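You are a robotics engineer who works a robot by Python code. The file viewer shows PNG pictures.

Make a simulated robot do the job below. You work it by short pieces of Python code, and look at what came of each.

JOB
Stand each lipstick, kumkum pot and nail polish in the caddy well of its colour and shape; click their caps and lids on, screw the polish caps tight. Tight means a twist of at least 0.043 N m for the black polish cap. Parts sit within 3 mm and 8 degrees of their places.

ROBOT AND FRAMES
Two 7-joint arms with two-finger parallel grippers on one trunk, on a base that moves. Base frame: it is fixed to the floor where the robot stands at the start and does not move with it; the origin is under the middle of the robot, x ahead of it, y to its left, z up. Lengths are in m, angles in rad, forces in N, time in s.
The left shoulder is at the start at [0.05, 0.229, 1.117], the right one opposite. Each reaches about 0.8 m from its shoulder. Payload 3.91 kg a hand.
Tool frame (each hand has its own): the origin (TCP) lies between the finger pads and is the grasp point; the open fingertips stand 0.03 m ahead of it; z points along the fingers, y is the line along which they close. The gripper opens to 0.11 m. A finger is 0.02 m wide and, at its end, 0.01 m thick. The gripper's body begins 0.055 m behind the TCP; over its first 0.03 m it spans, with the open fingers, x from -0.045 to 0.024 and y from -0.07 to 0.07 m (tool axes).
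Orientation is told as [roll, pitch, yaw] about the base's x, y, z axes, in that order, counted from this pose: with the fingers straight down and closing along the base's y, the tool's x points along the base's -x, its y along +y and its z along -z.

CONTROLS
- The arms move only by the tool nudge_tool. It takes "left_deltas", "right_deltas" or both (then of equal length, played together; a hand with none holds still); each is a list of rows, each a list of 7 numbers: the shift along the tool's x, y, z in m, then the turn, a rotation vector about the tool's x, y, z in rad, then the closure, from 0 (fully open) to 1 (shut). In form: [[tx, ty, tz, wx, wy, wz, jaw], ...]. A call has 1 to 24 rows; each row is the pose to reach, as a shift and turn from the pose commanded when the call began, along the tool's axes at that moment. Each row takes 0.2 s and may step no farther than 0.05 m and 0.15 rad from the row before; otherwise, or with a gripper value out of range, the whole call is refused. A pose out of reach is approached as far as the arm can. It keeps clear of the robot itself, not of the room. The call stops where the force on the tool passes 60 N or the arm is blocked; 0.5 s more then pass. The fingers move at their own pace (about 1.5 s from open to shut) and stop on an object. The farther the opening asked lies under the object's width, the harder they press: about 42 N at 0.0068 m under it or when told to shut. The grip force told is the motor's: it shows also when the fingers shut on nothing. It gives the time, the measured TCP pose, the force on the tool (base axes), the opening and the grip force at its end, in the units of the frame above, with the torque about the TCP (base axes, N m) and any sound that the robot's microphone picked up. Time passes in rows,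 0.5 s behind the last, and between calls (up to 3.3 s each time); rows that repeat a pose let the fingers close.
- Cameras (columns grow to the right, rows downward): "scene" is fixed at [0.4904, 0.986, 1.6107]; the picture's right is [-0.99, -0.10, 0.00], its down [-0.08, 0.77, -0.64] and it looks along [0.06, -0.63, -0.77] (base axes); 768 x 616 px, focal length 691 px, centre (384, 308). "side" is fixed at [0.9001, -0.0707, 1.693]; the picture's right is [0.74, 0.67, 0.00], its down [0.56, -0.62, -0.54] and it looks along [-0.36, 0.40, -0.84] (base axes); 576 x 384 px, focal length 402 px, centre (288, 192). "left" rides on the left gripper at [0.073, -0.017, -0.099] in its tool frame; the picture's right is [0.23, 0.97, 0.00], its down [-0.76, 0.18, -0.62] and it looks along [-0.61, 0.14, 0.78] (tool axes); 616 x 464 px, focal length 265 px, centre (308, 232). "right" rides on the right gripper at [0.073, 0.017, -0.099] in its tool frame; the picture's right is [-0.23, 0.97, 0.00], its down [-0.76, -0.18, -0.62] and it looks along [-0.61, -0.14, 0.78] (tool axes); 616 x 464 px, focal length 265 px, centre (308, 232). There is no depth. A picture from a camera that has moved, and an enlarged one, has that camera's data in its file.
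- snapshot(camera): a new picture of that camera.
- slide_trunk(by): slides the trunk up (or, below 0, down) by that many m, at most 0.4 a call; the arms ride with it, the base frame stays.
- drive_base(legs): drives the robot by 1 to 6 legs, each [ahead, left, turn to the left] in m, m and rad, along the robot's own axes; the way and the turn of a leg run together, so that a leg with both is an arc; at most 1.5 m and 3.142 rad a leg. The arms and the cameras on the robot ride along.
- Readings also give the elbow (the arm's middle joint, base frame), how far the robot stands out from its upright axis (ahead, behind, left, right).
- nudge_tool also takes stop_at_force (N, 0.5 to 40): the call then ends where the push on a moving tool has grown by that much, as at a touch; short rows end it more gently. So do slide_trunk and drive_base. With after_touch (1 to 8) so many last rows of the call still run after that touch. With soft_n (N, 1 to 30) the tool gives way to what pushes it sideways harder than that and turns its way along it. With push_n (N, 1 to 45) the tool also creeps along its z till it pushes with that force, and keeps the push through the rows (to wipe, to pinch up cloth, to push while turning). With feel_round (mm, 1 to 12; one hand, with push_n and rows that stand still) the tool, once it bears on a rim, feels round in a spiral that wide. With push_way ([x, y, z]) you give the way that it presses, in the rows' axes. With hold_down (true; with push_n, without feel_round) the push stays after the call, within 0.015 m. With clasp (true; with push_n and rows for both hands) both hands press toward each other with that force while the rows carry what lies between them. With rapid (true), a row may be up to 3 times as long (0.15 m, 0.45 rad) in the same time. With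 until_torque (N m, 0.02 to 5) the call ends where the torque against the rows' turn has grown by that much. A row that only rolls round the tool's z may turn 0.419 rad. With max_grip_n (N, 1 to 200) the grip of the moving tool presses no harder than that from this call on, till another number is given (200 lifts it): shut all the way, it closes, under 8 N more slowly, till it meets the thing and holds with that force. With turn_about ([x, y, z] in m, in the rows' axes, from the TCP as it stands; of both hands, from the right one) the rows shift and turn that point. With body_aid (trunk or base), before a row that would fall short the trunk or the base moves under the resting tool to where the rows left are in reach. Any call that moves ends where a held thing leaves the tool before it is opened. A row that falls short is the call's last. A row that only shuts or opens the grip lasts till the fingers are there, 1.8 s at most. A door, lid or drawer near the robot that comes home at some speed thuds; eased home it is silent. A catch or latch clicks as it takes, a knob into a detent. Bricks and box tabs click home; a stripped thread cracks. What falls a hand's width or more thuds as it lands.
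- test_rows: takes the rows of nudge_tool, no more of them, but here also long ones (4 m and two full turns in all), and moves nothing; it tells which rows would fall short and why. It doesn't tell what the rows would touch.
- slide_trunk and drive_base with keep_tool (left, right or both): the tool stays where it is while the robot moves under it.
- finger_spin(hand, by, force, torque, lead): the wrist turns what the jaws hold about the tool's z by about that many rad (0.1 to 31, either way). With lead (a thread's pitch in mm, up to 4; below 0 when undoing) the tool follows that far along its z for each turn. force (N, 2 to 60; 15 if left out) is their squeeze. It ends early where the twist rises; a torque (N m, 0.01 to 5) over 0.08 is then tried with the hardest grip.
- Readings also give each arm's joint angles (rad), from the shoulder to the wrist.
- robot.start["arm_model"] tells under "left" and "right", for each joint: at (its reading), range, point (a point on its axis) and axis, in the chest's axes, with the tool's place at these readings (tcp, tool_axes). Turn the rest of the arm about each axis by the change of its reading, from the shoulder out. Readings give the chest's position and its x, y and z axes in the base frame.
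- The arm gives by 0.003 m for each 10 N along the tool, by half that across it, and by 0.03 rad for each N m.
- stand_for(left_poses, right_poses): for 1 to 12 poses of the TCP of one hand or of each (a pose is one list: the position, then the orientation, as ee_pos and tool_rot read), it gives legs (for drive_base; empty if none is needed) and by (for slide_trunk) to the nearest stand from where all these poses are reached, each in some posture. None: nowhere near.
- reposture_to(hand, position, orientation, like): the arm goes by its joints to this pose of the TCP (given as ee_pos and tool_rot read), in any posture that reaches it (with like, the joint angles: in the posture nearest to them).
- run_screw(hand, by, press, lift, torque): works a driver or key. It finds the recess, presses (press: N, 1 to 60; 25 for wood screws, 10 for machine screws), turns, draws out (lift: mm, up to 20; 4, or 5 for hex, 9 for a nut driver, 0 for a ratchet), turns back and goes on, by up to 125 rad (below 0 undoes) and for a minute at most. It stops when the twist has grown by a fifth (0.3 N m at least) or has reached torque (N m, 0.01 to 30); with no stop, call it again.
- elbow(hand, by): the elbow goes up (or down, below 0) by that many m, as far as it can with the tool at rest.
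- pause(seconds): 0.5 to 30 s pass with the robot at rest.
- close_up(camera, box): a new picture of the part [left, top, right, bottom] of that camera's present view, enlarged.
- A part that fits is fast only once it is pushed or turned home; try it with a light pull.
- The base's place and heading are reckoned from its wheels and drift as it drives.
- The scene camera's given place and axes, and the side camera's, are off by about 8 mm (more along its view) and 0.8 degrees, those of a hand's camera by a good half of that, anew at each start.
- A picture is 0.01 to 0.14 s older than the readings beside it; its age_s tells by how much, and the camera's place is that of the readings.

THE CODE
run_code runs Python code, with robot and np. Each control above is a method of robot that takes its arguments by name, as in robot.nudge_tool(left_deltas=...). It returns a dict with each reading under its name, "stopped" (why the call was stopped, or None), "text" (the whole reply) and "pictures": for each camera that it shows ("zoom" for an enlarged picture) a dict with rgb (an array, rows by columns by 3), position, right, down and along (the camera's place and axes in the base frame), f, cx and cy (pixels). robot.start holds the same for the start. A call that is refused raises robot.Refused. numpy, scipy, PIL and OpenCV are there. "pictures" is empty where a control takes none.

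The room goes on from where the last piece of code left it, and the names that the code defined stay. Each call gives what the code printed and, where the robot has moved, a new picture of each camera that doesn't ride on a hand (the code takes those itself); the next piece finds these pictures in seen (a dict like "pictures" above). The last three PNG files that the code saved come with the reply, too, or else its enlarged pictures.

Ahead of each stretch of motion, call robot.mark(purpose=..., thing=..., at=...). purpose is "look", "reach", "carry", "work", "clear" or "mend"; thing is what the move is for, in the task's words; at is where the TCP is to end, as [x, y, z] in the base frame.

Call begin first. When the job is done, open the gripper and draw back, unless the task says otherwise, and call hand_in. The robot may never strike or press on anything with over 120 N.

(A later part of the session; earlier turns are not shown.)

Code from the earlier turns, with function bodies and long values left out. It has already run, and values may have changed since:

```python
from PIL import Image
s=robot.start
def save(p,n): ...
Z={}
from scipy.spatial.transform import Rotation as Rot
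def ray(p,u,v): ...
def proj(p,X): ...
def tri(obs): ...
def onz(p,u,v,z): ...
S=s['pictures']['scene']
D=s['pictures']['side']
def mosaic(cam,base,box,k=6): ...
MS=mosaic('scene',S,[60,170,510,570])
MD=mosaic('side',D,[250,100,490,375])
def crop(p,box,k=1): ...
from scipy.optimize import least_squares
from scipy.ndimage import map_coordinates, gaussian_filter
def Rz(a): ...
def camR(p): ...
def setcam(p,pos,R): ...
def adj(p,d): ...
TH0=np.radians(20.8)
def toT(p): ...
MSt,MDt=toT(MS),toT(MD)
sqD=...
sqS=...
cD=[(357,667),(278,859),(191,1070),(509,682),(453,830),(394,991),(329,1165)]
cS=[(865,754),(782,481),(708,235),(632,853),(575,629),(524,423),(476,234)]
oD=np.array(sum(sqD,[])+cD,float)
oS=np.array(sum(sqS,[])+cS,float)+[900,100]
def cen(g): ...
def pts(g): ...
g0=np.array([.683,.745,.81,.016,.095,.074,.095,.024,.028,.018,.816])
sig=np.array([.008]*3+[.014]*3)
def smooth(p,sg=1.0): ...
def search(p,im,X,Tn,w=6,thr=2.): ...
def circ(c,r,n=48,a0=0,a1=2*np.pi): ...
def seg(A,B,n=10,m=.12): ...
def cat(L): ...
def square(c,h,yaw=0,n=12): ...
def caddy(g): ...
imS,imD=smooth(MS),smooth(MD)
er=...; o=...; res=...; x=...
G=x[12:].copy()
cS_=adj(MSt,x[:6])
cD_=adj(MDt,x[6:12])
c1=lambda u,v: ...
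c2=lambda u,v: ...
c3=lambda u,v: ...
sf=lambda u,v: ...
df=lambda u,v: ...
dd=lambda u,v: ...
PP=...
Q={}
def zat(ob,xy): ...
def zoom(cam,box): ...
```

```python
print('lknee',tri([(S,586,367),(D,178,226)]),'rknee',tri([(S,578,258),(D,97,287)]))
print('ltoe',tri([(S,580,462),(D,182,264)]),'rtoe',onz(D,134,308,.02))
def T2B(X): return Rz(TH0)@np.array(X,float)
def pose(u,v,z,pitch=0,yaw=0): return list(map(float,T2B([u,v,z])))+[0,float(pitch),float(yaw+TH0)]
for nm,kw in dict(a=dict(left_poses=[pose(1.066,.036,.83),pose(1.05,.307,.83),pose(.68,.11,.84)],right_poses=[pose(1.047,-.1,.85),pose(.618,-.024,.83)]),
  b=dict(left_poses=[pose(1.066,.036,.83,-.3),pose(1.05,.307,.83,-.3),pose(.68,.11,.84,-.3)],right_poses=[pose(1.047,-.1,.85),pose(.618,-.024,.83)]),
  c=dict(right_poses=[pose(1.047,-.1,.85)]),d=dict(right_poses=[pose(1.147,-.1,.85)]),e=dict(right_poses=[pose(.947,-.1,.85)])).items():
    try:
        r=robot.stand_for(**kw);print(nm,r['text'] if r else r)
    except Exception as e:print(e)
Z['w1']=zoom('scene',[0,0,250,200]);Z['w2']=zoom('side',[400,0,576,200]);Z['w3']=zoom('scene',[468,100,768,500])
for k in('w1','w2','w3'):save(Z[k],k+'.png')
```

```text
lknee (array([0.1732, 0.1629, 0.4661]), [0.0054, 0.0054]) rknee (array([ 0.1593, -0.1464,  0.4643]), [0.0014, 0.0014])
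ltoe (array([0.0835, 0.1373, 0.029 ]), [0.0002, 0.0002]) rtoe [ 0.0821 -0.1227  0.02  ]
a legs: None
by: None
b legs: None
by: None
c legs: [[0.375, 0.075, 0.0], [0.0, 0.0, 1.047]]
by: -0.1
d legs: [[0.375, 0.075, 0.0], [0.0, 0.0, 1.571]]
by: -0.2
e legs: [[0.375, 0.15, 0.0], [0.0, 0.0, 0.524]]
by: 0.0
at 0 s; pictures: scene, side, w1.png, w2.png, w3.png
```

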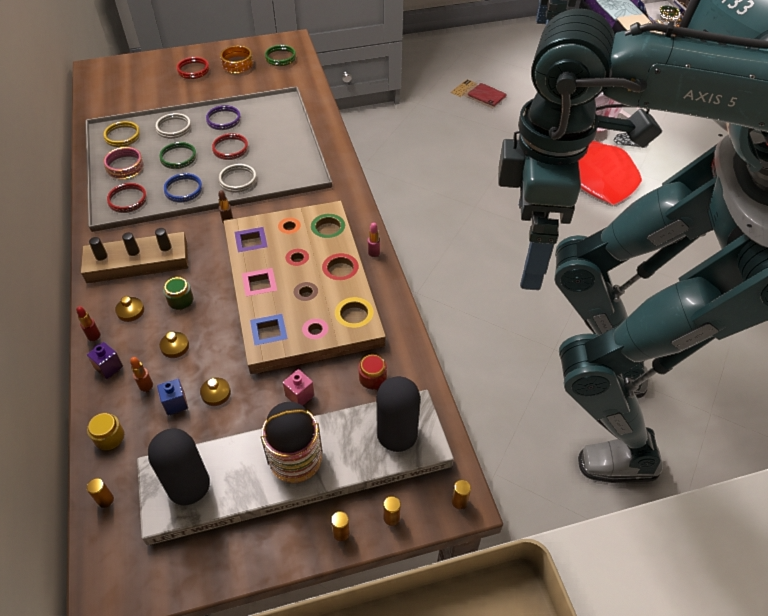

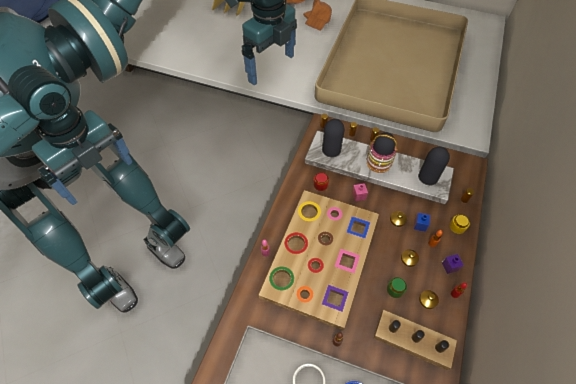

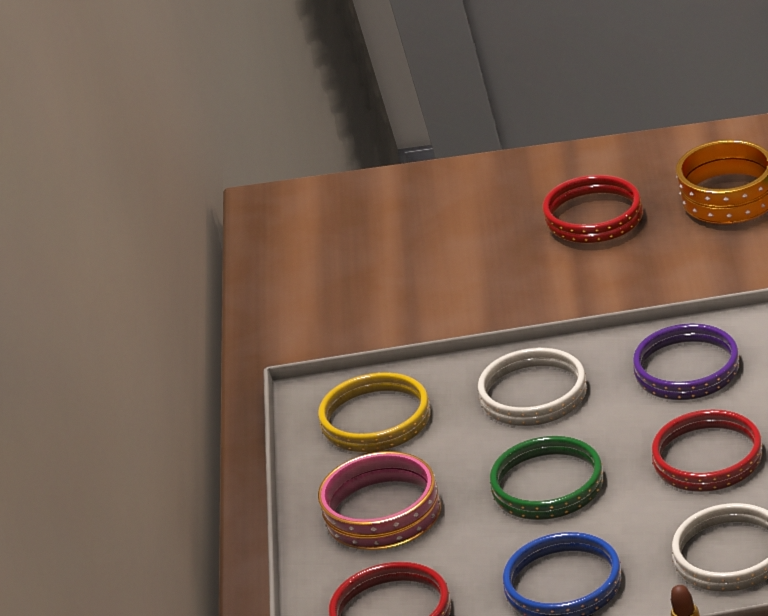

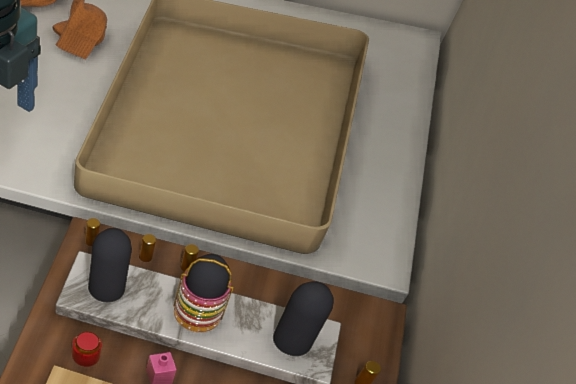

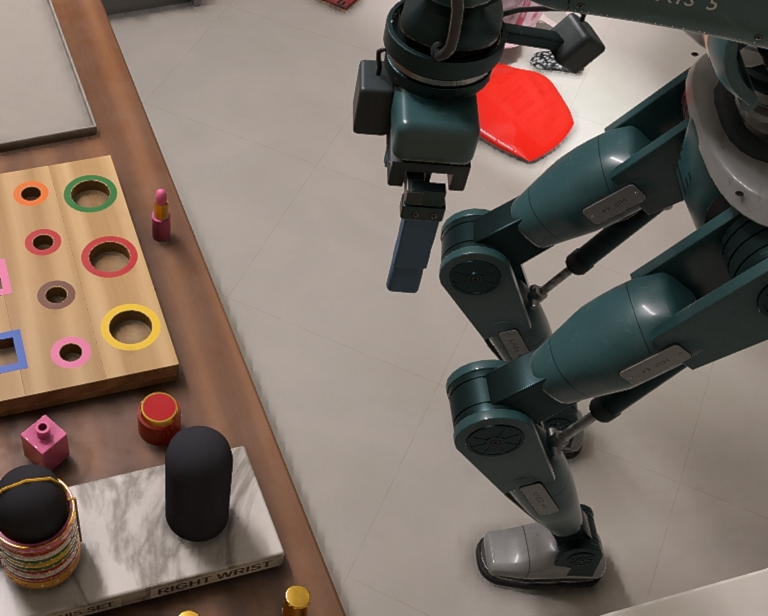

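```python
R0=np.diag([-1.,1,-1])
def rpy2R(r): return Rot.from_euler('xyz',r).as_matrix()@R0
def R2rpy(R): return Rot.from_matrix(R@R0.T).as_euler('xyz')
def H(R,p):
    M=np.eye(4);M[:3,:3]=R;M[:3,3]=p;return M
inv=np.linalg.inv
def tcp(r,h): return H(rpy2R(r[h+'_tool_rot']),r[h+'_ee_pos'])
def row(A,B,j):
    d=inv(A)@B;return [float(v) for v in np.r_[d[:3,3],Rot.from_matrix(d[:3,:3]).as_rotvec(),j]]
def P(u,v,z,yaw=0,tilt=0): return H(rpy2R([0,-np.radians(tilt),np.radians(yaw)]),[u,v,z])
def emu(h,poses,st):
    ub,vb,hd,dz=st
    W=inv(H(Rz(np.radians(hd)),[ub,vb,dz]))
    A=tcp(s,h)
    return robot.test_rows(**{h+'_deltas':[row(A,W@p,0) for p in poses]})
st=(.44,0.0,0,.06)
r=emu('right',[P(.618,-.024,.92,70),P(.618,-.024,.83,70)],st);print(r)
r=emu('left',[P(1.066,.036,.92,-20),P(1.066,.036,.83,-20)],st);print(r)
r=emu('left',[P(.619,.422,1.0,-45),P(.619,.422,.83,-45)],st);print(r)
```

```text
{'stopped': None, 'text': "right hand would fall short: row 1, 2 (row 1: the arm would meet the robot's body; short by 0.079 m and 0.332 rad; another posture of the arm reaches the last pose; with body_aid the robot looks for a place from which the rows are in reach)", 'right hand would fall short': "row 1, 2 (row 1: the arm would meet the robot's body; short by 0.079 m and 0.332 rad; another posture of the arm reaches the last pose; with body_aid the robot looks for a place from which the rows are in reach)", 'pictures': {}}
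{'stopped': None, 'text': 'left hand would fall short: row 1, 2 (row 1: joint 1, 2 at its end (1 is at the shoulder); short by 0.217 m and 0.14 rad; the last pose is in reach with the trunk moved by -0.1 m; with body_aid the robot looks for a place from which the rows are in reach)', 'left hand would fall short': 'row 1, 2 (row 1: joint 1, 2 at its end (1 is at the shoulder); short by 0.217 m and 0.14 rad; the last pose is in reach with the trunk moved by -0.1 m; with body_aid the robot looks for a place from which the rows are in reach)', 'pictures': {}}
{'stopped': None, 'text': 'every row is in reach', 'every row is in reach': '', 'pictures': {}}
at 0 s; pictures: scene, side
```

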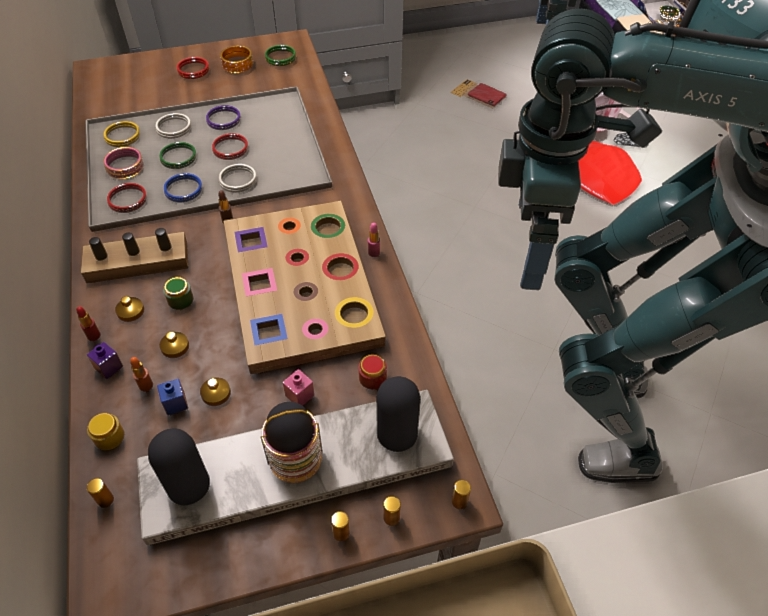

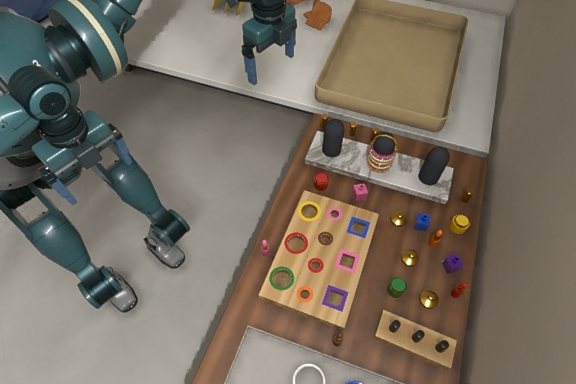

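```python
AM=s['arm_model']
for h in AM:
    for k in('at','range','point','axis','tcp','tool_axes'):AM[h][k]=np.array(AM[h][k],float)
def rod(a,t):
    K=np.array([[0,-a[2],a[1]],[a[2],0,-a[0]],[-a[1],a[0],0]]);return np.eye(3)+np.sin(t)*K+(1-np.cos(t))*K@K
def fk(h,q,full=False):
    m=AM[h];M=np.eye(4);ps=[];ax=[]
    for i in range(7):
        a=m['axis'][i]/np.linalg.norm(m['axis'][i]);p=m['point'][i]
        ps.append(M[:3,:3]@p+M[:3,3]);ax.append(M[:3,:3]@a)
        R=rod(a,q[i]-m['at'][i]);M=M@H(R,p-R@p)
    E=M@H(m['tool_axes'].T,m['tcp'])
    return (E,np.array(ps),np.array(ax)) if full else E
def ik(h,X,q0,qn=None,n=80):
    q=np.array(q0,float);rg=AM[h]['range'];qn=q.copy() if qn is None else np.array(qn)
    for it in range(n):
        E,ps,ax=fk(h,q,True)
        e=np.r_[X[:3,3]-E[:3,3],.3*Rot.from_matrix(X[:3,:3]@E[:3,:3].T).as_rotvec()]
        J=np.r_[np.cross(ax,E[:3,3]-ps).T,.3*ax.T]
        Ji=J.T@inv(J@J.T+1e-4*np.eye(6))
        dq=Ji@e+((np.eye(7)-Ji@J)@(qn-q)*.2 if it<n-20 else 0)
        q=np.clip(q+dq*min(1,.3/(abs(dq).max()+1e-9)),rg[:,0]+.03,rg[:,1]-.03)
    return q,np.linalg.norm(e),ps
QN=dict(right=np.array([.9,.7,-1.0,1.4,-1.0,1.2,-.3]),left=np.array([.9,.7,1.0,1.4,1.0,-1.2,.3]))
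for h in QN:
    E,ps,ax=fk(h,np.zeros(7),True);print(h,ax.round(2).tolist(),E.round(2))
    E,ps,ax=fk(h,QN[h],True);print(h,E[:3,3],R2rpy(E[:3,:3]),ps[3])
```

```text
right [[0.0, -1.0, 0.0], [-1.0, 0.0, 0.0], [-0.0, -0.0, -1.0], [-0.0, -1.0, 0.0], [0.0, -0.0, -1.0], [-0.0, -1.0, 0.0], [0.0, -0.0, -1.0]] [[-1.    0.    0.    0.05]
 [ 0.    1.   -0.   -0.23]
 [-0.   -0.   -1.   -0.8 ]
 [ 0.    0.    0.    1.  ]]
right [ 0.4927 -0.1044 -0.238 ] [-1.06    0.4427 -2.7716] [ 0.2509 -0.4159 -0.1456]
left [[0.0, -1.0, 0.0], [1.0, 0.0, 0.0], [-0.0, 0.0, 1.0], [0.0, -1.0, 0.0], [-0.0, 0.0, 1.0], [-0.0, -1.0, 0.0], [-0.0, -0.0, 1.0]] [[-1.    0.    0.    0.05]
 [ 0.    1.    0.    0.23]
 [-0.    0.   -1.   -0.8 ]
 [ 0.    0.    0.    1.  ]]
left [0.4279 0.715  0.1112] [-1.885  -0.3668  1.9078] [ 0.234   0.4416 -0.1321]
at 0 s; pictures: none, as the robot has not moved
```

```python
QN=dict(right=np.array([.9,.9,-.9,1.4,-2.0,1.6,-2.2]),left=np.array([.9,.9,-.9,1.4,1.1,-1.6,.5]))
CE=cen(G)
WELL=dict(bblue=CE['S'][0],bpink=CE['S'][1],bpur=CE['S'][2],poty=CE['P'][0],potr=CE['P'][1],potg=CE['P'][2],lpink=CE['L'][0],lbrown=CE['L'][1],lred=CE['L'][2],lor=CE['L'][3])
def chest(st): return H(Rz(np.radians(st[2])),[st[0],st[1],1.1164+st[3]])
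def table(st,L):
    for h,k,yaw,tilt in L:
        xy=(WELL[k[2:]] if k[:2]=='w_' else Q[k])[:2]
        out=''
        for z in(.83,.92):
            q,e,ps=ik(h,inv(chest(st))@P(*xy,z,yaw,tilt),QN[h])
            out+=' | %s e%.3f d%.2f'%(np.round(q,1),e,np.linalg.norm(ps[5]-ps[1]))
        print(h[0],k,yaw,tilt,out,'elb',ps[3].round(2))
L=[('right','lpink',30,0),('right','w_lpink',30,0),('right','lbrown',0,0),('right','potg',0,0),('right','w_potg',20,0),('right','k1',0,0),('right','k1',0,12),('right','w_bblue',20,0),('right','lred',10,15),('right','w_lred',10,15),('right','lid1',10,0),
('left','lred',-10,15),('left','w_lred',-30,15),('left','lor',-10,0),('left','w_lor',-30,0),('left','bpur',-10,10),('left','w_bpur',0,10),('left','poty',0,10),('left','w_poty',-45,10),('left','potr',-45,0),('left','w_potr',-45,0),('left','g1',-60,0),('left','g4',0,10),('left','w_potg',-45,0)]
table((.44,0,0,.03),L)
```

```text
r lpink 30 0  | [ 0.7  0.3 -1.5  2.3 -2.3  2.  -1.8] e0.000 d0.27 | [ 1.1  0.2 -1.4  2.5 -1.9  2.  -1.5] e0.000 d0.24 elb [ 0.32 -0.26 -0.15]
r w_lpink 30 0  | [ 0.9 -0.1 -1.4  1.6 -2.2  1.8 -2.1] e0.000 d0.46 | [ 1.1 -0.2 -1.3  1.7 -2.   1.9 -2. ] e0.000 d0.44 elb [ 0.32 -0.16 -0.13]
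r lbrown 0 0  | [ 0.8  0.7 -1.1  1.9 -2.1  1.7 -2.1] e0.000 d0.38 | [ 1.   0.7 -1.   2.  -1.9  1.9 -2. ] e0.000 d0.36 elb [ 0.27 -0.41 -0.13]
r potg 0 0  | [ 1.   0.1 -1.2  1.3 -2.2  1.7 -2.1] e0.000 d0.52 | [ 1.2  0.1 -1.1  1.3 -2.1  1.8 -2.1] e0.000 d0.50 elb [ 0.34 -0.25 -0.11]
r w_potg 20 0  | [ 0.7  0.5 -1.3  2.3 -2.3  1.9 -1.9] e0.000 d0.27 | [ 1.   0.5 -1.2  2.4 -1.9  2.  -1.7] e0.000 d0.25 elb [ 0.29 -0.35 -0.15]
r k1 0 0  | [ 1.2  0.1 -1.1  0.7 -2.1  1.5 -2.6] e0.000 d0.59 | [ 1.3  0.1 -1.1  0.8 -2.1  1.7 -2.5] e0.000 d0.57 elb [ 0.35 -0.26 -0.07]
r k1 0 12  | [ 1.1  0.2 -1.1  1.  -2.2  1.4 -2.4] e0.000 d0.55 | [ 1.2  0.3 -1.1  1.1 -2.2  1.6 -2.4] e0.000 d0.53 elb [ 0.34 -0.29 -0.09]
r w_bblue 20 0  | [ 1.  -0.1 -1.3  1.4 -2.2  1.7 -2.1] e0.000 d0.48 | [ 1.1 -0.1 -1.2  1.5 -2.   1.9 -2. ] e0.000 d0.47 elb [ 0.33 -0.17 -0.12]
r lred 10 15  | [ 1.2 -0.2 -1.2  0.5 -2.3  1.2 -2.6] e0.000 d0.60 | [ 1.3 -0.1 -1.2  0.7 -2.2  1.4 -2.6] e0.000 d0.59 elb [ 0.35 -0.16 -0.06]
r w_lred 10 15  | [ 0.8  0.4 -1.4  2.2 -2.5  1.8 -1.8] e0.000 d0.32 | [ 1.   0.3 -1.3  2.3 -2.2  2.  -1.6] e0.000 d0.29 elb [ 0.31 -0.3  -0.15]
r lid1 10 0  | [ 1.2 -0.1 -1.2  0.7 -2.1  1.6 -2.6] e0.000 d0.58 | [ 1.3 -0.  -1.1  0.9 -2.1  1.7 -2.5] e0.000 d0.57 elb [ 0.35 -0.2  -0.07]
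l lred -10 15  | [ 1.1  0.  -1.1  0.8  0.8 -1.3  0.5] e0.000 d0.57 | [ 1.3  0.1 -1.1  1.   0.9 -1.5  0.6] e0.000 d0.56 elb [ 0.35  0.24 -0.09]
l w_lred -30 15  | [ 0.7  0.3 -1.3  2.1  0.6 -1.8  1. ] e0.000 d0.34 | [ 0.9  0.2 -1.2  2.2  0.9 -2.   1.1] e0.000 d0.31 elb [ 0.3   0.27 -0.18]
l lor -10 0  | [ 1.   0.4 -1.1  1.2  1.  -1.6  0.5] e0.000 d0.53 | [ 1.2  0.4 -1.   1.3  1.1 -1.8  0.6] e0.000 d0.51 elb [ 0.33  0.33 -0.1 ]
l w_lor -30 0  | [ 0.8 -0.  -1.3  1.7  0.9 -1.9  1. ] e0.000 d0.43 | [ 1.1 -0.1 -1.3  1.8  1.1 -2.   1.2] e0.000 d0.41 elb [ 0.32  0.18 -0.15]
l bpur -10 10  | [ 1.1  0.2 -1.1  1.   0.9 -1.5  0.5] e0.000 d0.55 | [ 1.2  0.2 -1.   1.1  1.  -1.6  0.5] e0.000 d0.54 elb [ 0.34  0.29 -0.09]
l w_bpur 0 10  | [ 0.8 -0.  -1.2  1.7  0.6 -1.8  1.4] e0.000 d0.44 | [ 1.  -0.  -1.2  1.7  0.9 -2.   1.5] e0.000 d0.42 elb [ 0.32  0.2  -0.15]
l poty 0 10  | [ 1.   0.5 -1.   1.1  0.9 -1.5  0.5] e0.000 d0.54 | [ 1.2  0.5 -1.   1.2  1.  -1.7  0.5] e0.000 d0.52 elb [ 0.31  0.36 -0.1 ]
l w_poty -45 10  | [ 0.6  0.8 -1.3  2.5  0.7 -1.7  0.7] e0.003 d0.24 | [ 0.8  0.7 -1.1  2.5  1.1 -1.9  0.9] e0.054 d0.24 elb [ 0.24  0.41 -0.16]
l potr -45 0  | [ 0.6  1.1 -1.2  2.5  1.  -1.6  0.5] e0.010 d0.24 | [ 0.8  1.1 -1.   2.5  1.3 -1.8  0.6] e0.060 d0.24 elb [ 0.16  0.5  -0.09]
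l w_potr -45 0  | [ 0.8  0.3 -1.4  2.2  0.9 -1.9  0.9] e0.000 d0.31 | [ 1.   0.2 -1.3  2.3  1.2 -2.   1.1] e0.000 d0.29 elb [ 0.32  0.28 -0.15]
l g1 -60 0  | [ 0.6  2.  -1.5  2.4  1.2 -0.8 -0.5] e0.000 d0.26 | [ 1.   2.2 -1.4  2.5  1.5 -1.2 -0.7] e0.000 d0.24 elb [-0.09  0.49  0.09]
l g4 0 10  | [ 1.   0.6 -1.   1.   1.  -1.4  0.3] e0.000 d0.55 | [ 1.2  0.6 -0.9  1.1  1.  -1.6  0.4] e0.000 d0.54 elb [ 0.3   0.4  -0.09]
l w_potg -45 0  | [ 0.8 -0.  -1.4  1.9  0.8 -1.9  0.9] e0.000 d0.39 | [ 1.1 -0.1 -1.4  2.   1.2 -2.   1.1] e0.000 d0.37 elb [ 0.32  0.19 -0.15]
at 0 s; pictures: none, as the robot has not moved
```

```python
from PIL import ImageDraw
# shapes: list of (r0,r1,z0,z1) from the foot; dims in m
DIM=dict(pot=np.array([.0197,.027,.0167,.035]),lid=np.array([.021,.009,.0078,.0285]),l=np.array([.0096,.030,.0075,.050]),g=np.array([.0103,.040]),
 b=np.array([.0149,.035,.0065,.047,.004]),k=np.array([.0105,.009,.036]))
def typ(k): return 'pot' if k[:3]=='pot' else 'lid' if k[:3]=='lid' else k[0]
def cyls(t,d):
    if t=='pot':return [(d[0],d[0],0,d[1]),(d[2],d[2],d[1],d[3])]
    if t=='l':return [(d[0],d[0],0,d[1]),(d[2],d[2],d[1],d[3]),(.006,.005,d[3],.066)]
    if t=='lid':return [(d[0],d[0],0,d[1]),(d[2],d[2],d[3]-.0065,d[3]-.002)]
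    if t=='g':return [(d[0],d[0],0,d[1])]
    if t=='b':return [(d[2],d[2],d[1],d[3])]
    if t=='k':return [(d[0],d[1],0,d[2])]
def model(t,d,M,cam):
    c=M[:3,:3].T@(np.array(cam)-M[:3,3]);az=np.arctan2(c[1],c[0]);L=[];dist=np.hypot(c[0],c[1])
    for i,(r0,r1,z0,z1) in enumerate(cyls(t,d)):
        if t=='l' and i==2:continue
        rc=r0+(r1-r0)*(c[2]-z0)/(z1-z0);da=np.arccos(np.clip(rc/dist,-1,1))
        for sg in(-1,1):
            e=np.array([np.cos(az+sg*da),np.sin(az+sg*da),0]);L.append(seg(e*r0+[0,0,z0],e*r1+[0,0,z1],14 if (t in'gk' or t=='l' or (t=='pot' and i==0)) else 5))
        if t=='lid' and i==1: continue
        L.append(circ([0,0,z1],r1,24,az+da,az+2*np.pi-da))
        if t in('pot','b') and i==len(cyls(t,d))-1 or (t=='l' and i==0):L.append(circ([0,0,z1],r1,16,az-da,az+da))
        L.append(circ([0,0,z0],r0,14,az-da,az+da))
    if t=='b':
        L.append(circ([0,0,d[3]],d[4],24));L.append(square([0,0,d[1]],d[0]));L.append(square([0,0,0],d[0],n=6))
        for a,b in((1,1),(1,-1),(-1,1),(-1,-1)):L.append(seg([a*(d[0]-.0003),b*(d[0]-.0003),0],[a*(d[0]-.0003),b*(d[0]-.0003),d[1]],10))
    X,Tn=cat(L)
    return X@M[:3,:3].T+M[:3,3],Tn@M[:3,:3].T
def hidden(t,d,M,cam,X,m=-.0002):
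    c=M[:3,:3].T@(np.array(cam)-M[:3,3]);Y=(X-M[:3,3])@M[:3,:3]
    D_=c-Y;D_/=np.linalg.norm(D_,axis=1)[:,None]
    Y=Y[:,None]+D_[:,None]*np.arange(.001,.13,.001)[None,:,None];r=np.hypot(Y[...,0],Y[...,1]);z=Y[...,2]
    hid=np.zeros(len(X),bool)
    for r0,r1,z0,z1 in cyls(t,d):hid|=((z>z0-m)&(z<z1+m)&(r<r0+(r1-r0)*(z-z0)/(z1-z0)+m)).any(1)
    if t=='b':hid|=((z>-m)&(z<d[1]+m)&(abs(Y[...,:2]).max(-1)<d[0]+m-.0002)).any(1)
    return hid
ZT=.780
OB={}
for k in 'potg potr poty lid1 lid2 lid3 bpur bblue bpink k1 k2 k3 g1 g2 g3 g4 lpink lbrown lred lor'.split():
    OB[k]=H(Rz(np.radians(dict(bpur=37,bblue=8,bpink=31).get(k,0))),[Q[k][0],Q[k][1],.805 if k[0]=='k' else ZT])
views=[(cS_,imS),(cD_,imD)]
def overlay(p,XS,name=None,box=None,k=1):
    q=crop(p,box,k) if box is not None else p
    im=Image.fromarray(np.asarray(q['rgb'],np.uint8));dr=ImageDraw.Draw(im)
    for X in XS:
        for u,v in proj(q,X):dr.rectangle([u-1,v-1,u,v],fill=(0,255,255))
    if name:im.save(name)
    return im
for t in DIM:
    ks=[k for k in OB if typ(k)==t];nd=len(DIM[t])
    def unpack(x): return x[:nd],[H(Rz(x[nd+1+3*i+2])@OB[k][:3,:3],[x[nd+1+3*i],x[nd+2+3*i],x[nd]]) for i,k in enumerate(ks)]
    x=np.r_[DIM[t],OB[ks[0]][2,3],np.concatenate([[*OB[k][:2,3],0] for k in ks])];x0=x.copy()
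    for w in(7,5,3,2):
        d,Ms=unpack(x);E=[]
        for M in Ms:
            for p,im in views:
                X,Tn=model(t,d,M,p['position']);e=search(p,im,X,Tn,w,1.5);E.append((e[0],e[1],e[2]&~hidden(t,d,M,p['position'],X)))
        def res(x):
            d,Ms=unpack(x);it=iter(E)
            return np.concatenate([er(p,model(t,d,M,p['position'])[0],next(it)) for M in Ms for p,im in views]+[(x-x0)/.05])
        o=least_squares(res,x,x_scale=.001,loss='cauchy',f_scale=.7);x=o.x
    DIM[t],Ms=unpack(x)
    print(t,DIM[t]*1000,np.median(abs(o.fun)))
    for k,M in zip(ks,Ms):OB[k]=M;print('  ',k,M[:3,3]*1000,np.degrees(np.arctan2(M[1,0],M[0,0])).round(1))
def vis(k,p,M=None):
    M=OB[k] if M is None else M
    t=typ(k);X,_=model(t,DIM[t],M,p['position']);return X[~hidden(t,DIM[t],M,p['position'],X)]
overlay(cS_,[vis(k,cS_) for k in OB],'o1.png',[0,300,1200,1750]);overlay(cD_,[vis(k,cD_) for k in OB],'o2.png');
```

```text
pot [20.0239 24.8742 16.3917 33.7546] 0.1257414763202306
   potg [935.4653  -1.8017 780.6121] 0.0
   potr [680.0859 214.5393 780.6121] 0.0
   poty [1046.0278  217.1854  780.6121] -0.0
lid [20.5293 10.0215  7.4703 28.5264] 0.08229019352403746
   lid1 [1011.8395    1.4085  779.2341] 0.0
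   lid2 [950.2387  87.2004 779.2341] -0.0
   lid3 [900.1182 183.9274 779.2341] -0.0
l [10.0145 30.5856  7.5701 48.058 ] 0.15355194484728416
   lpink [617.8996 -24.2504 780.7158] 0.0
   lbrown [ 843.5295 -161.8566  780.7158] 0.0
   lred [1066.1786   37.262   780.7158] 0.0
   lor [994.4432 147.0039 780.7158] -0.0
g [10.183  40.2591] 0.20990621030735518
   g1 [619.1663 422.438  779.2833] 0.0
   g2 [707.9791 421.4626 779.2833] -0.0
   g3 [772.8671 424.4328 779.2833] -0.0
   g4 [1051.859   307.5568  779.2833] 0.0
b [14.9549 34.326   6.3995 46.2704  4.0241] 0.13611726004764413
   bpur [1045.2283  101.0764  780.1743] 35.8
   bblue [955.9395 186.9658 780.1743] 6.9
   bpink [786.4506 217.3262 780.1743] 31.2
k [10.0316  8.3977 34.8339] 0.20465087973122892
   k1 [1047.2164 -102.8001  805.6553] -0.0
   k2 [ 997.0541 -100.3771  805.6553] 0.0
   k3 [946.9117 -97.9761 805.6553] 0.0
at 0 s; pictures: o1.png, o2.png
```

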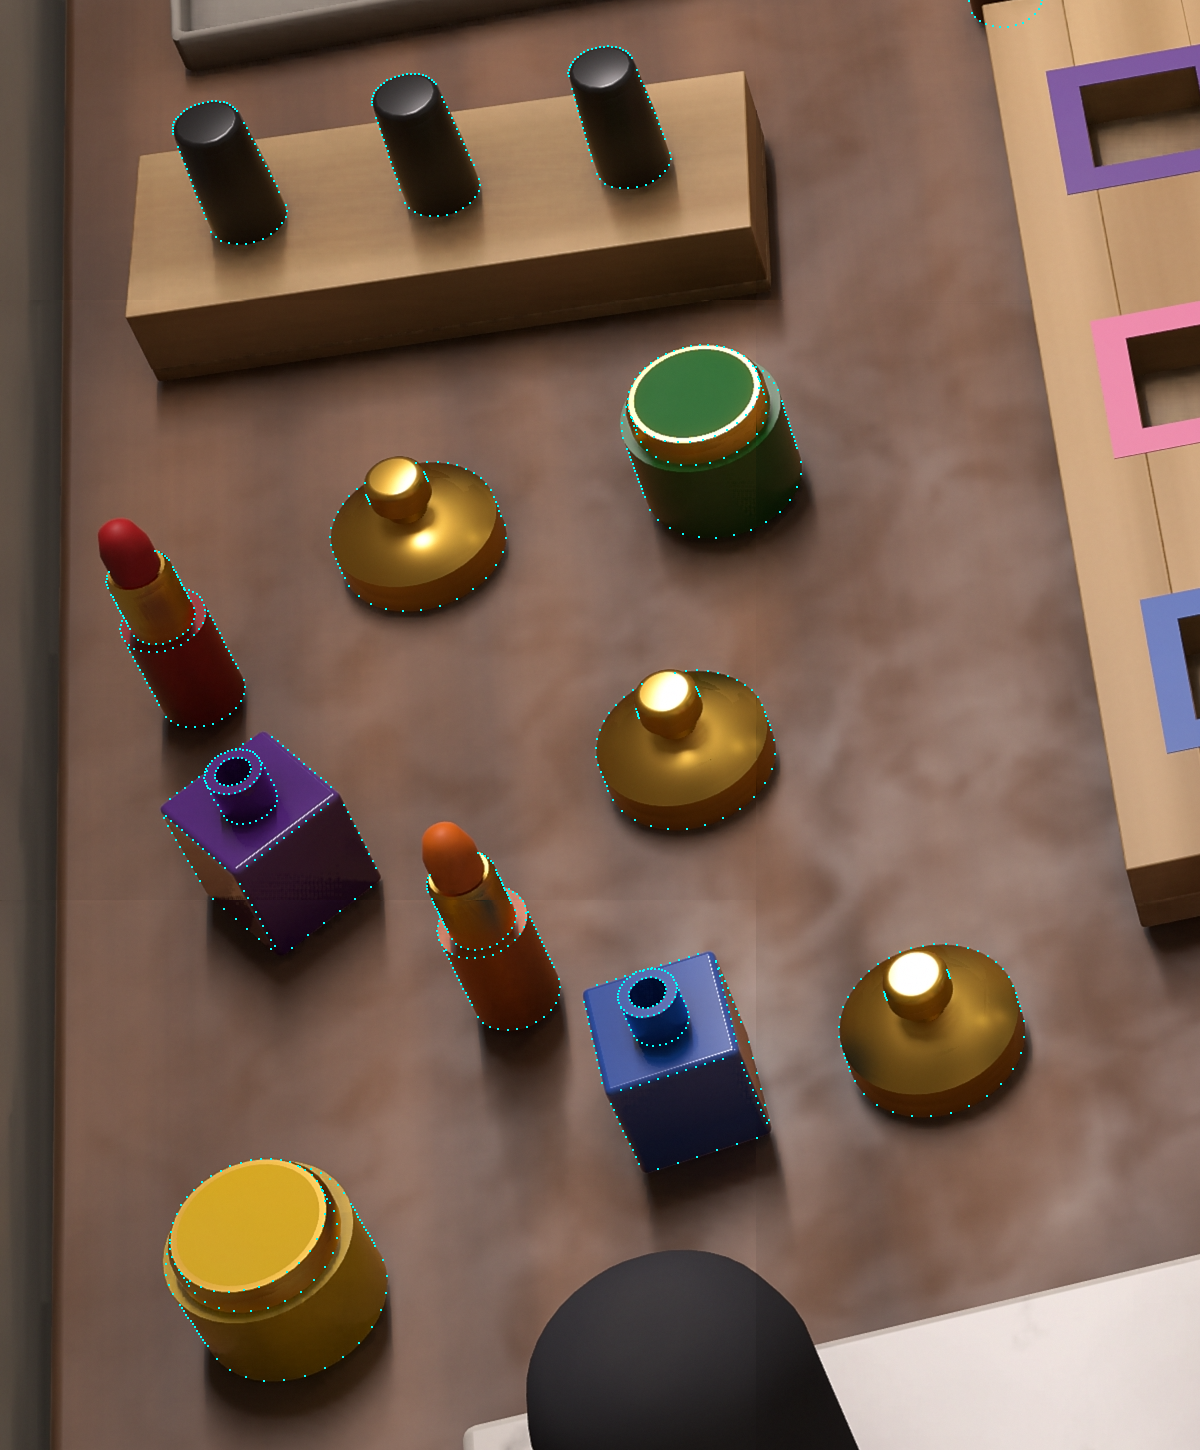

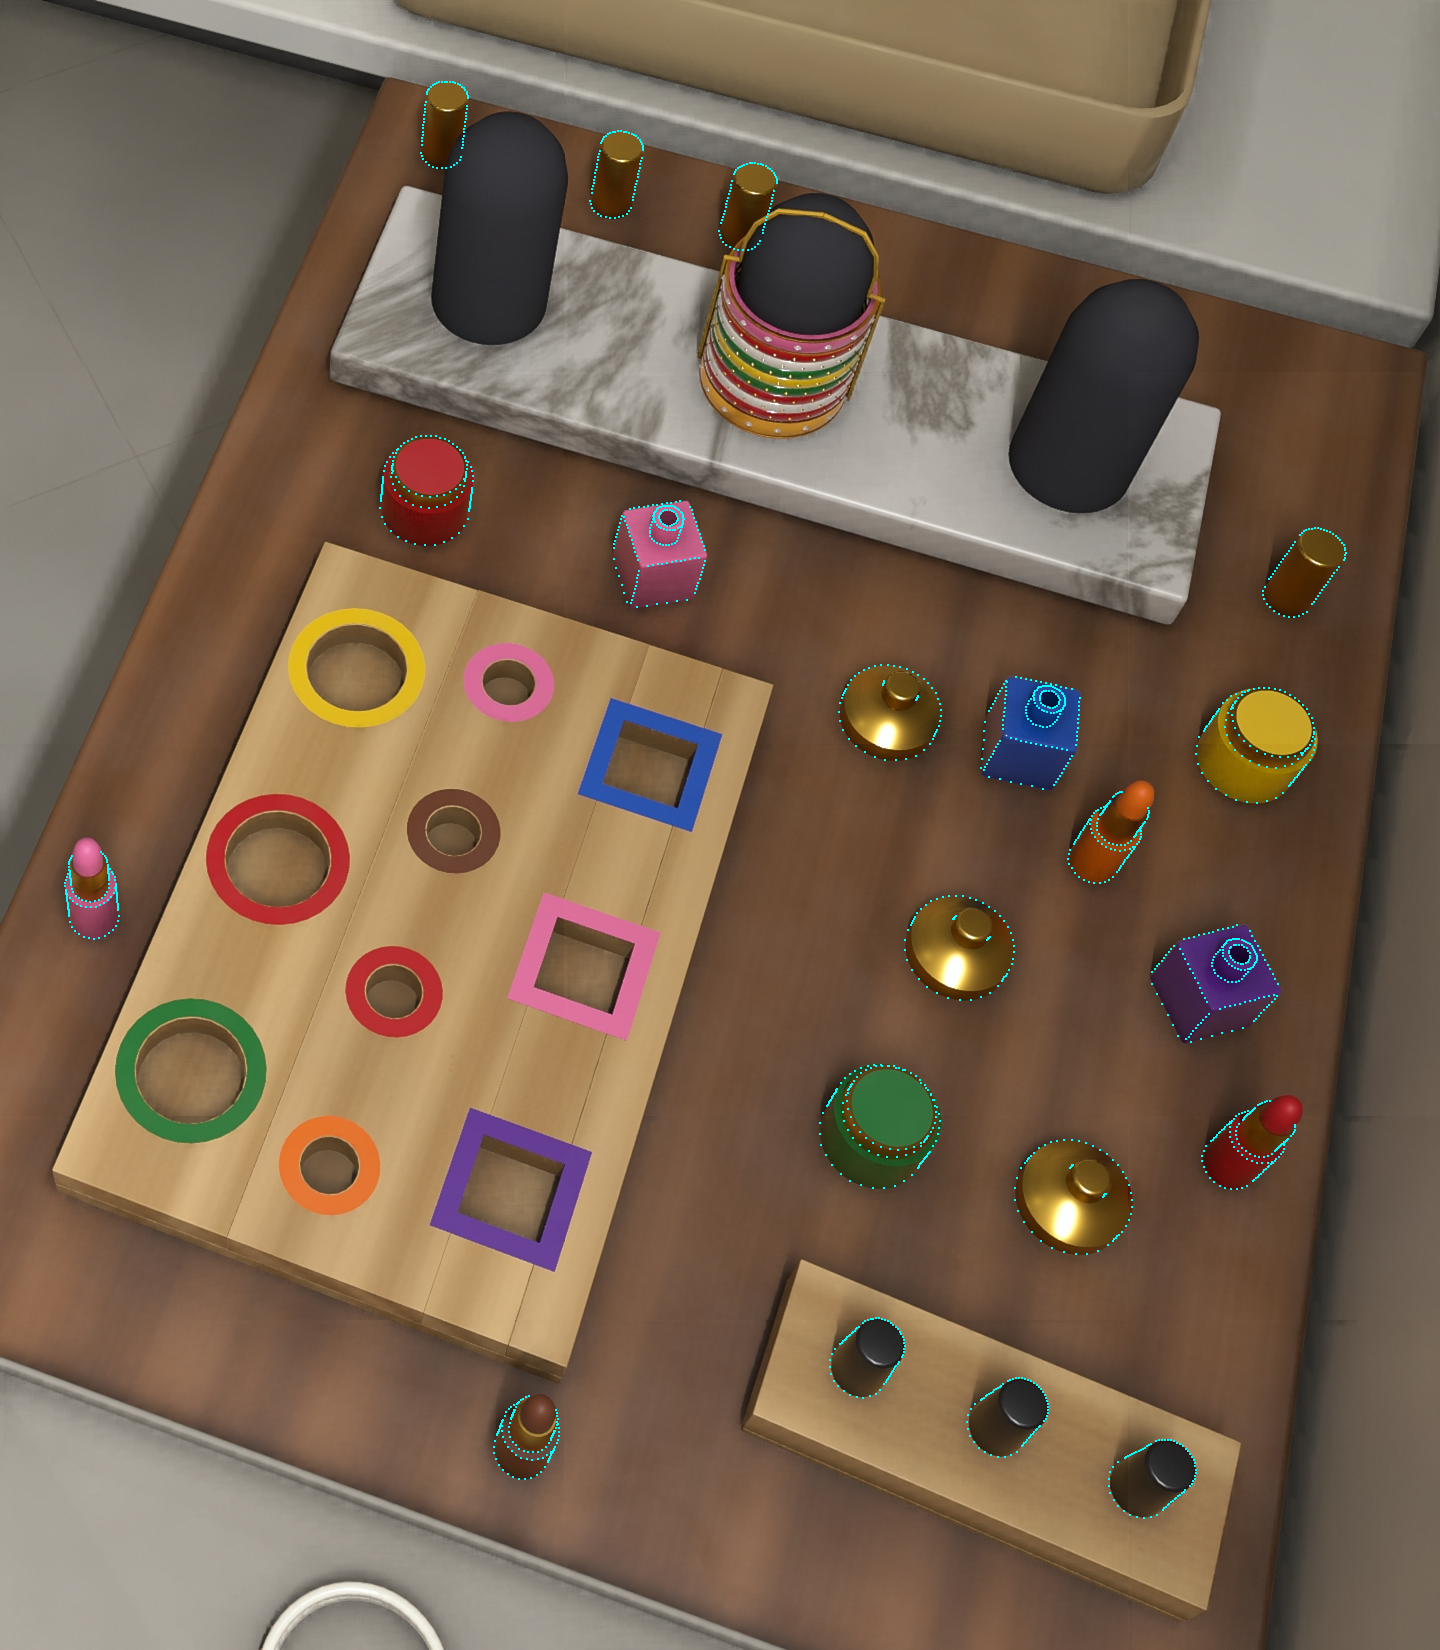

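```python
def score(p,im,X,Tn):
    a=proj(p,X);b=proj(p,X+Tn*1e-4);t=b-a;t/=np.linalg.norm(t,axis=1)[:,None];n=np.stack([t[:,1],-t[:,0]],1)
    f=lambda q:np.stack([map_coordinates(im[...,c],[q[:,1]-.5,q[:,0]-.5],order=1,mode='nearest') for c in range(3)],-1)
    return np.linalg.norm((f(a+.5*n)-f(a-.5*n)).mean(0))
for nm,rs in(('P',np.arange(.0200,.0225,.0002)),('L',np.arange(.0100,.0125,.0002))):
    print(nm,[(round(r*1000,1),round(float(score(cS_,imS,*cat([circ(np.array(c)-[0,0,.0004],r,6,a,a+.6) for c in CE[nm] for a in(-.3,np.pi-.3)]))))) for r in rs])
print('S',[(round(r*1000,1),round(float(score(cS_,imS,*cat([square(c,r) for c in CE['S'][1:2]]))))) for r in np.arange(.015,.017,.0002)])
for nm,r in(('P',.0208),('L',.0108)):
    print(nm,[(round(d*1000,1),round(float(score(cD_,imD,*cat([circ(np.array(c)-[0,0,d],r,20,1.2,2.4) for c in CE[nm]]))),1)) for d in np.arange(.011,.02,.0005)])
r=robot.snapshot(camera='right');print(r['text']);print({k:v for k,v in r.items() if k not in('pictures','text')})
print(s['right_ee_pos'],s['right_tool_rot'])
```

```text
P [(np.float64(20.0), 4), (np.float64(20.2), 7), (np.float64(20.4), 14), (np.float64(20.6), 29), (np.float64(20.8), 46), (np.float64(21.0), 50), (np.float64(21.2), 35), (np.float64(21.4), 10), (np.float64(21.6), 9), (np.float64(21.8), 12), (np.float64(22.0), 7), (np.float64(22.2), 2), (np.float64(22.4), 0)]
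L [(np.float64(10.0), 4), (np.float64(10.2), 9), (np.float64(10.4), 23), (np.float64(10.6), 47), (np.float64(10.8), 66), (np.float64(11.0), 62), (np.float64(11.2), 36), (np.float64(11.4), 12), (np.float64(11.6), 12), (np.float64(11.8), 9), (np.float64(12.0), 4), (np.float64(12.2), 2), (np.float64(12.4), 1)]
S [(np.float64(15.0), 4), (np.float64(15.2), 11), (np.float64(15.4), 27), (np.float64(15.6), 50), (np.float64(15.8), 68), (np.float64(16.0), 69), (np.float64(16.2), 51), (np.float64(16.4), 28), (np.float64(16.6), 11), (np.float64(16.8), 4), (np.float64(17.0), 1)]
P [(np.float64(11.0), 0.6), (np.float64(11.5), 0.4), (np.float64(12.0), 0.6), (np.float64(12.5), 2.0), (np.float64(13.0), 4.2), (np.float64(13.5), 7.4), (np.float64(14.0), 10.6), (np.float64(14.5), 12.7), (np.float64(15.0), 12.8), (np.float64(15.5), 10.8), (np.float64(16.0), 7.8), (np.float64(16.5), 5.1), (np.float64(17.0), 3.2), (np.float64(17.5), 2.5), (np.float64(18.0), 2.5), (np.float64(18.5), 2.8), (np.float64(19.0), 3.2), (np.float64(19.5), 3.4)]
L [(np.float64(11.0), 1.1), (np.float64(11.5), 1.0), (np.float64(12.0), 0.6), (np.float64(12.5), 0.5), (np.float64(13.0), 2.5), (np.float64(13.5), 5.8), (np.float64(14.0), 9.8), (np.float64(14.5), 13.2), (np.float64(15.0), 14.4), (np.float64(15.5), 13.0), (np.float64(16.0), 9.5), (np.float64(16.5), 5.8), (np.float64(17.0), 2.9), (np.float64(17.5), 1.3), (np.float64(18.0), 0.6), (np.float64(18.5), 0.4), (np.float64(19.0), 0.4), (np.float64(19.5), 0.5)]
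taken
{'stopped': None, 'taken': ''}
[0.3521, 0.0153, 1.0939] [-0.001, 0.0, -0.002]
at 0 s; pictures: none, as the robot has not moved
```

```python
ST=dict(s)
def upd(r,show=True):
    for k,v in r.items():
        if k!='pictures':ST[k]=v
    if show:print(r['text'])
    return r
robot.mark(purpose='reach',thing='pink lipstick',at=[float(v) for v in T2B([.618,-.024,.828])])
r=upd(robot.drive_base(legs=[[0.329,0.063,0.358]]))
```

```text
clock: 2.5
left_ee_pos: [0.5117, 0.6718, 1.1062]
left_tool_rot: [0.001, 0.001, 0.362]
left_ft_force: [-0.1, -0.2, 0.6]
left_torque: [-0.01, 0.04, -0.02]
left_opening: 0.1099
left_grasp_force: 0.0
left_joint angles: [-0.108, 2.142, 0.197, 1.674, 2.142, -1.573, 0.194]
left_elbow: [0.2189, 0.6063, 1.2806]
right_ee_pos: [0.631, 0.2553, 1.0958]
right_tool_rot: [-0.001, -0.001, 0.36]
right_ft_force: [0.8, -0.3, -0.6]
right_torque: [-0.02, -0.01, 0.0]
right_opening: 0.1101
right_grasp_force: 0.0
right_joint angles: [1.909, 0.223, -1.386, 1.744, -1.194, 1.758, -1.553]
right_elbow: [0.724, -0.0266, 1.2236]
trunk travel left (down, up): [-0.337, 0.166]
robot x, y, heading: [0.3113, 0.1176, 0.358]
stands out: [0.431, 0.295, 0.555, 0.332]
chest position: [0.3073, 0.1172, 1.1169]
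chest axes: [[0.9358, 0.3525, -0.0002], [-0.3525, 0.9358, -0.0001], [0.0002, 0.0002, 1.0]]
at 3 s; pictures: scene, side
```

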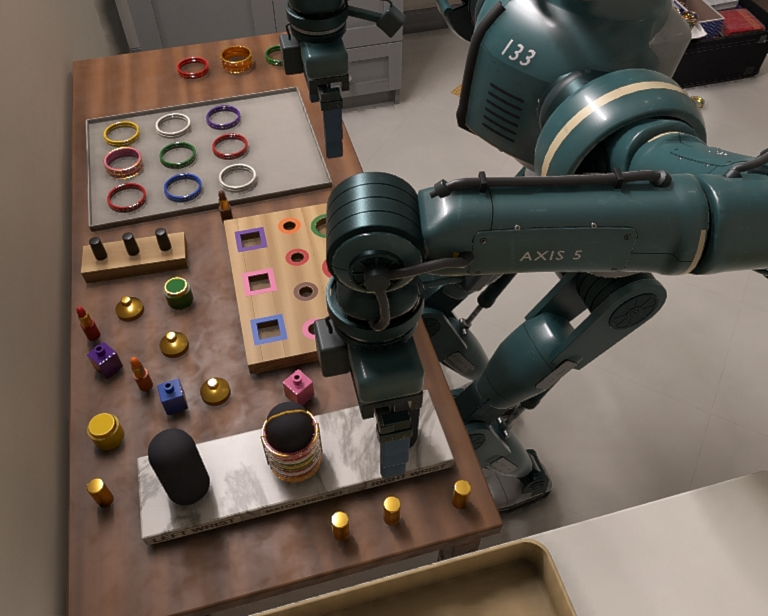

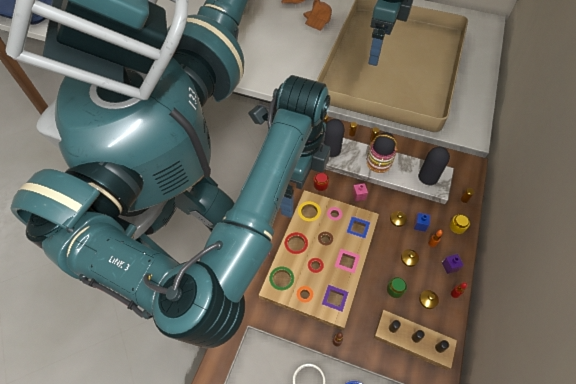

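```python
TB=H(Rz(-TH0),[0,0,0])   # base -> table frame
def camH(p): return H(camR(p),p['position'])
HE={h:inv(tcp(s,h))@camH(s['pictures'][h]) for h in('left','right')}
HE0={h:HE[h].copy() for h in HE}
print(HE)
def withH(p,M): return setcam(p,M[:3,3],M[:3,:3])
def handpic(h,box=None):
    if box is None: box=[130,40,486,308]
    p=zoom(h,box);E=tcp(ST,h)
    p['nom']=camH(p);p['E']=E;p['h']=h;p['op']=ST[h+'_opening']
    return withH(p,TB@E@HE[h])
pr=handpic('right');pl=handpic('left',[20,0,450,324])
print(inv(pr['E'])@pr['nom'],inv(pl['E'])@pl['nom'])
overlay(pr,[caddy(G)[0]]+[vis(k,pr) for k in OB],'o1.png',[0,0,616,464],2);overlay(pl,[caddy(G)[0]]+[vis(k,pl) for k in OB],'o2.png',[0,0,616,464],2);
```

```text
{'left': array([[ 0.2288, -0.7609, -0.6071,  0.0736],
       [ 0.9735,  0.1801,  0.1411, -0.0175],
       [ 0.002 , -0.6233,  0.782 , -0.0993],
       [ 0.    ,  0.    ,  0.    ,  1.    ]]), 'right': array([[-0.2255, -0.7621, -0.6069,  0.0731],
       [ 0.9742, -0.1775, -0.1391,  0.0168],
       [-0.0018, -0.6227,  0.7825, -0.1014],
       [ 0.    ,  0.    ,  0.    ,  1.    ]])}
[[-0.2272 -0.763  -0.6052  0.0723]
 [ 0.9739 -0.1788 -0.1402  0.016 ]
 [-0.0012 -0.6212  0.7836 -0.0994]
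 [ 0.      0.      0.      1.    ]] [[ 0.2268 -0.7604 -0.6086  0.0741]
 [ 0.9739  0.1787  0.1396 -0.0175]
 [ 0.0026 -0.6244  0.7811 -0.0969]
 [ 0.      0.      0.      1.    ]]
at 3 s; pictures: o1.png, o2.png
```

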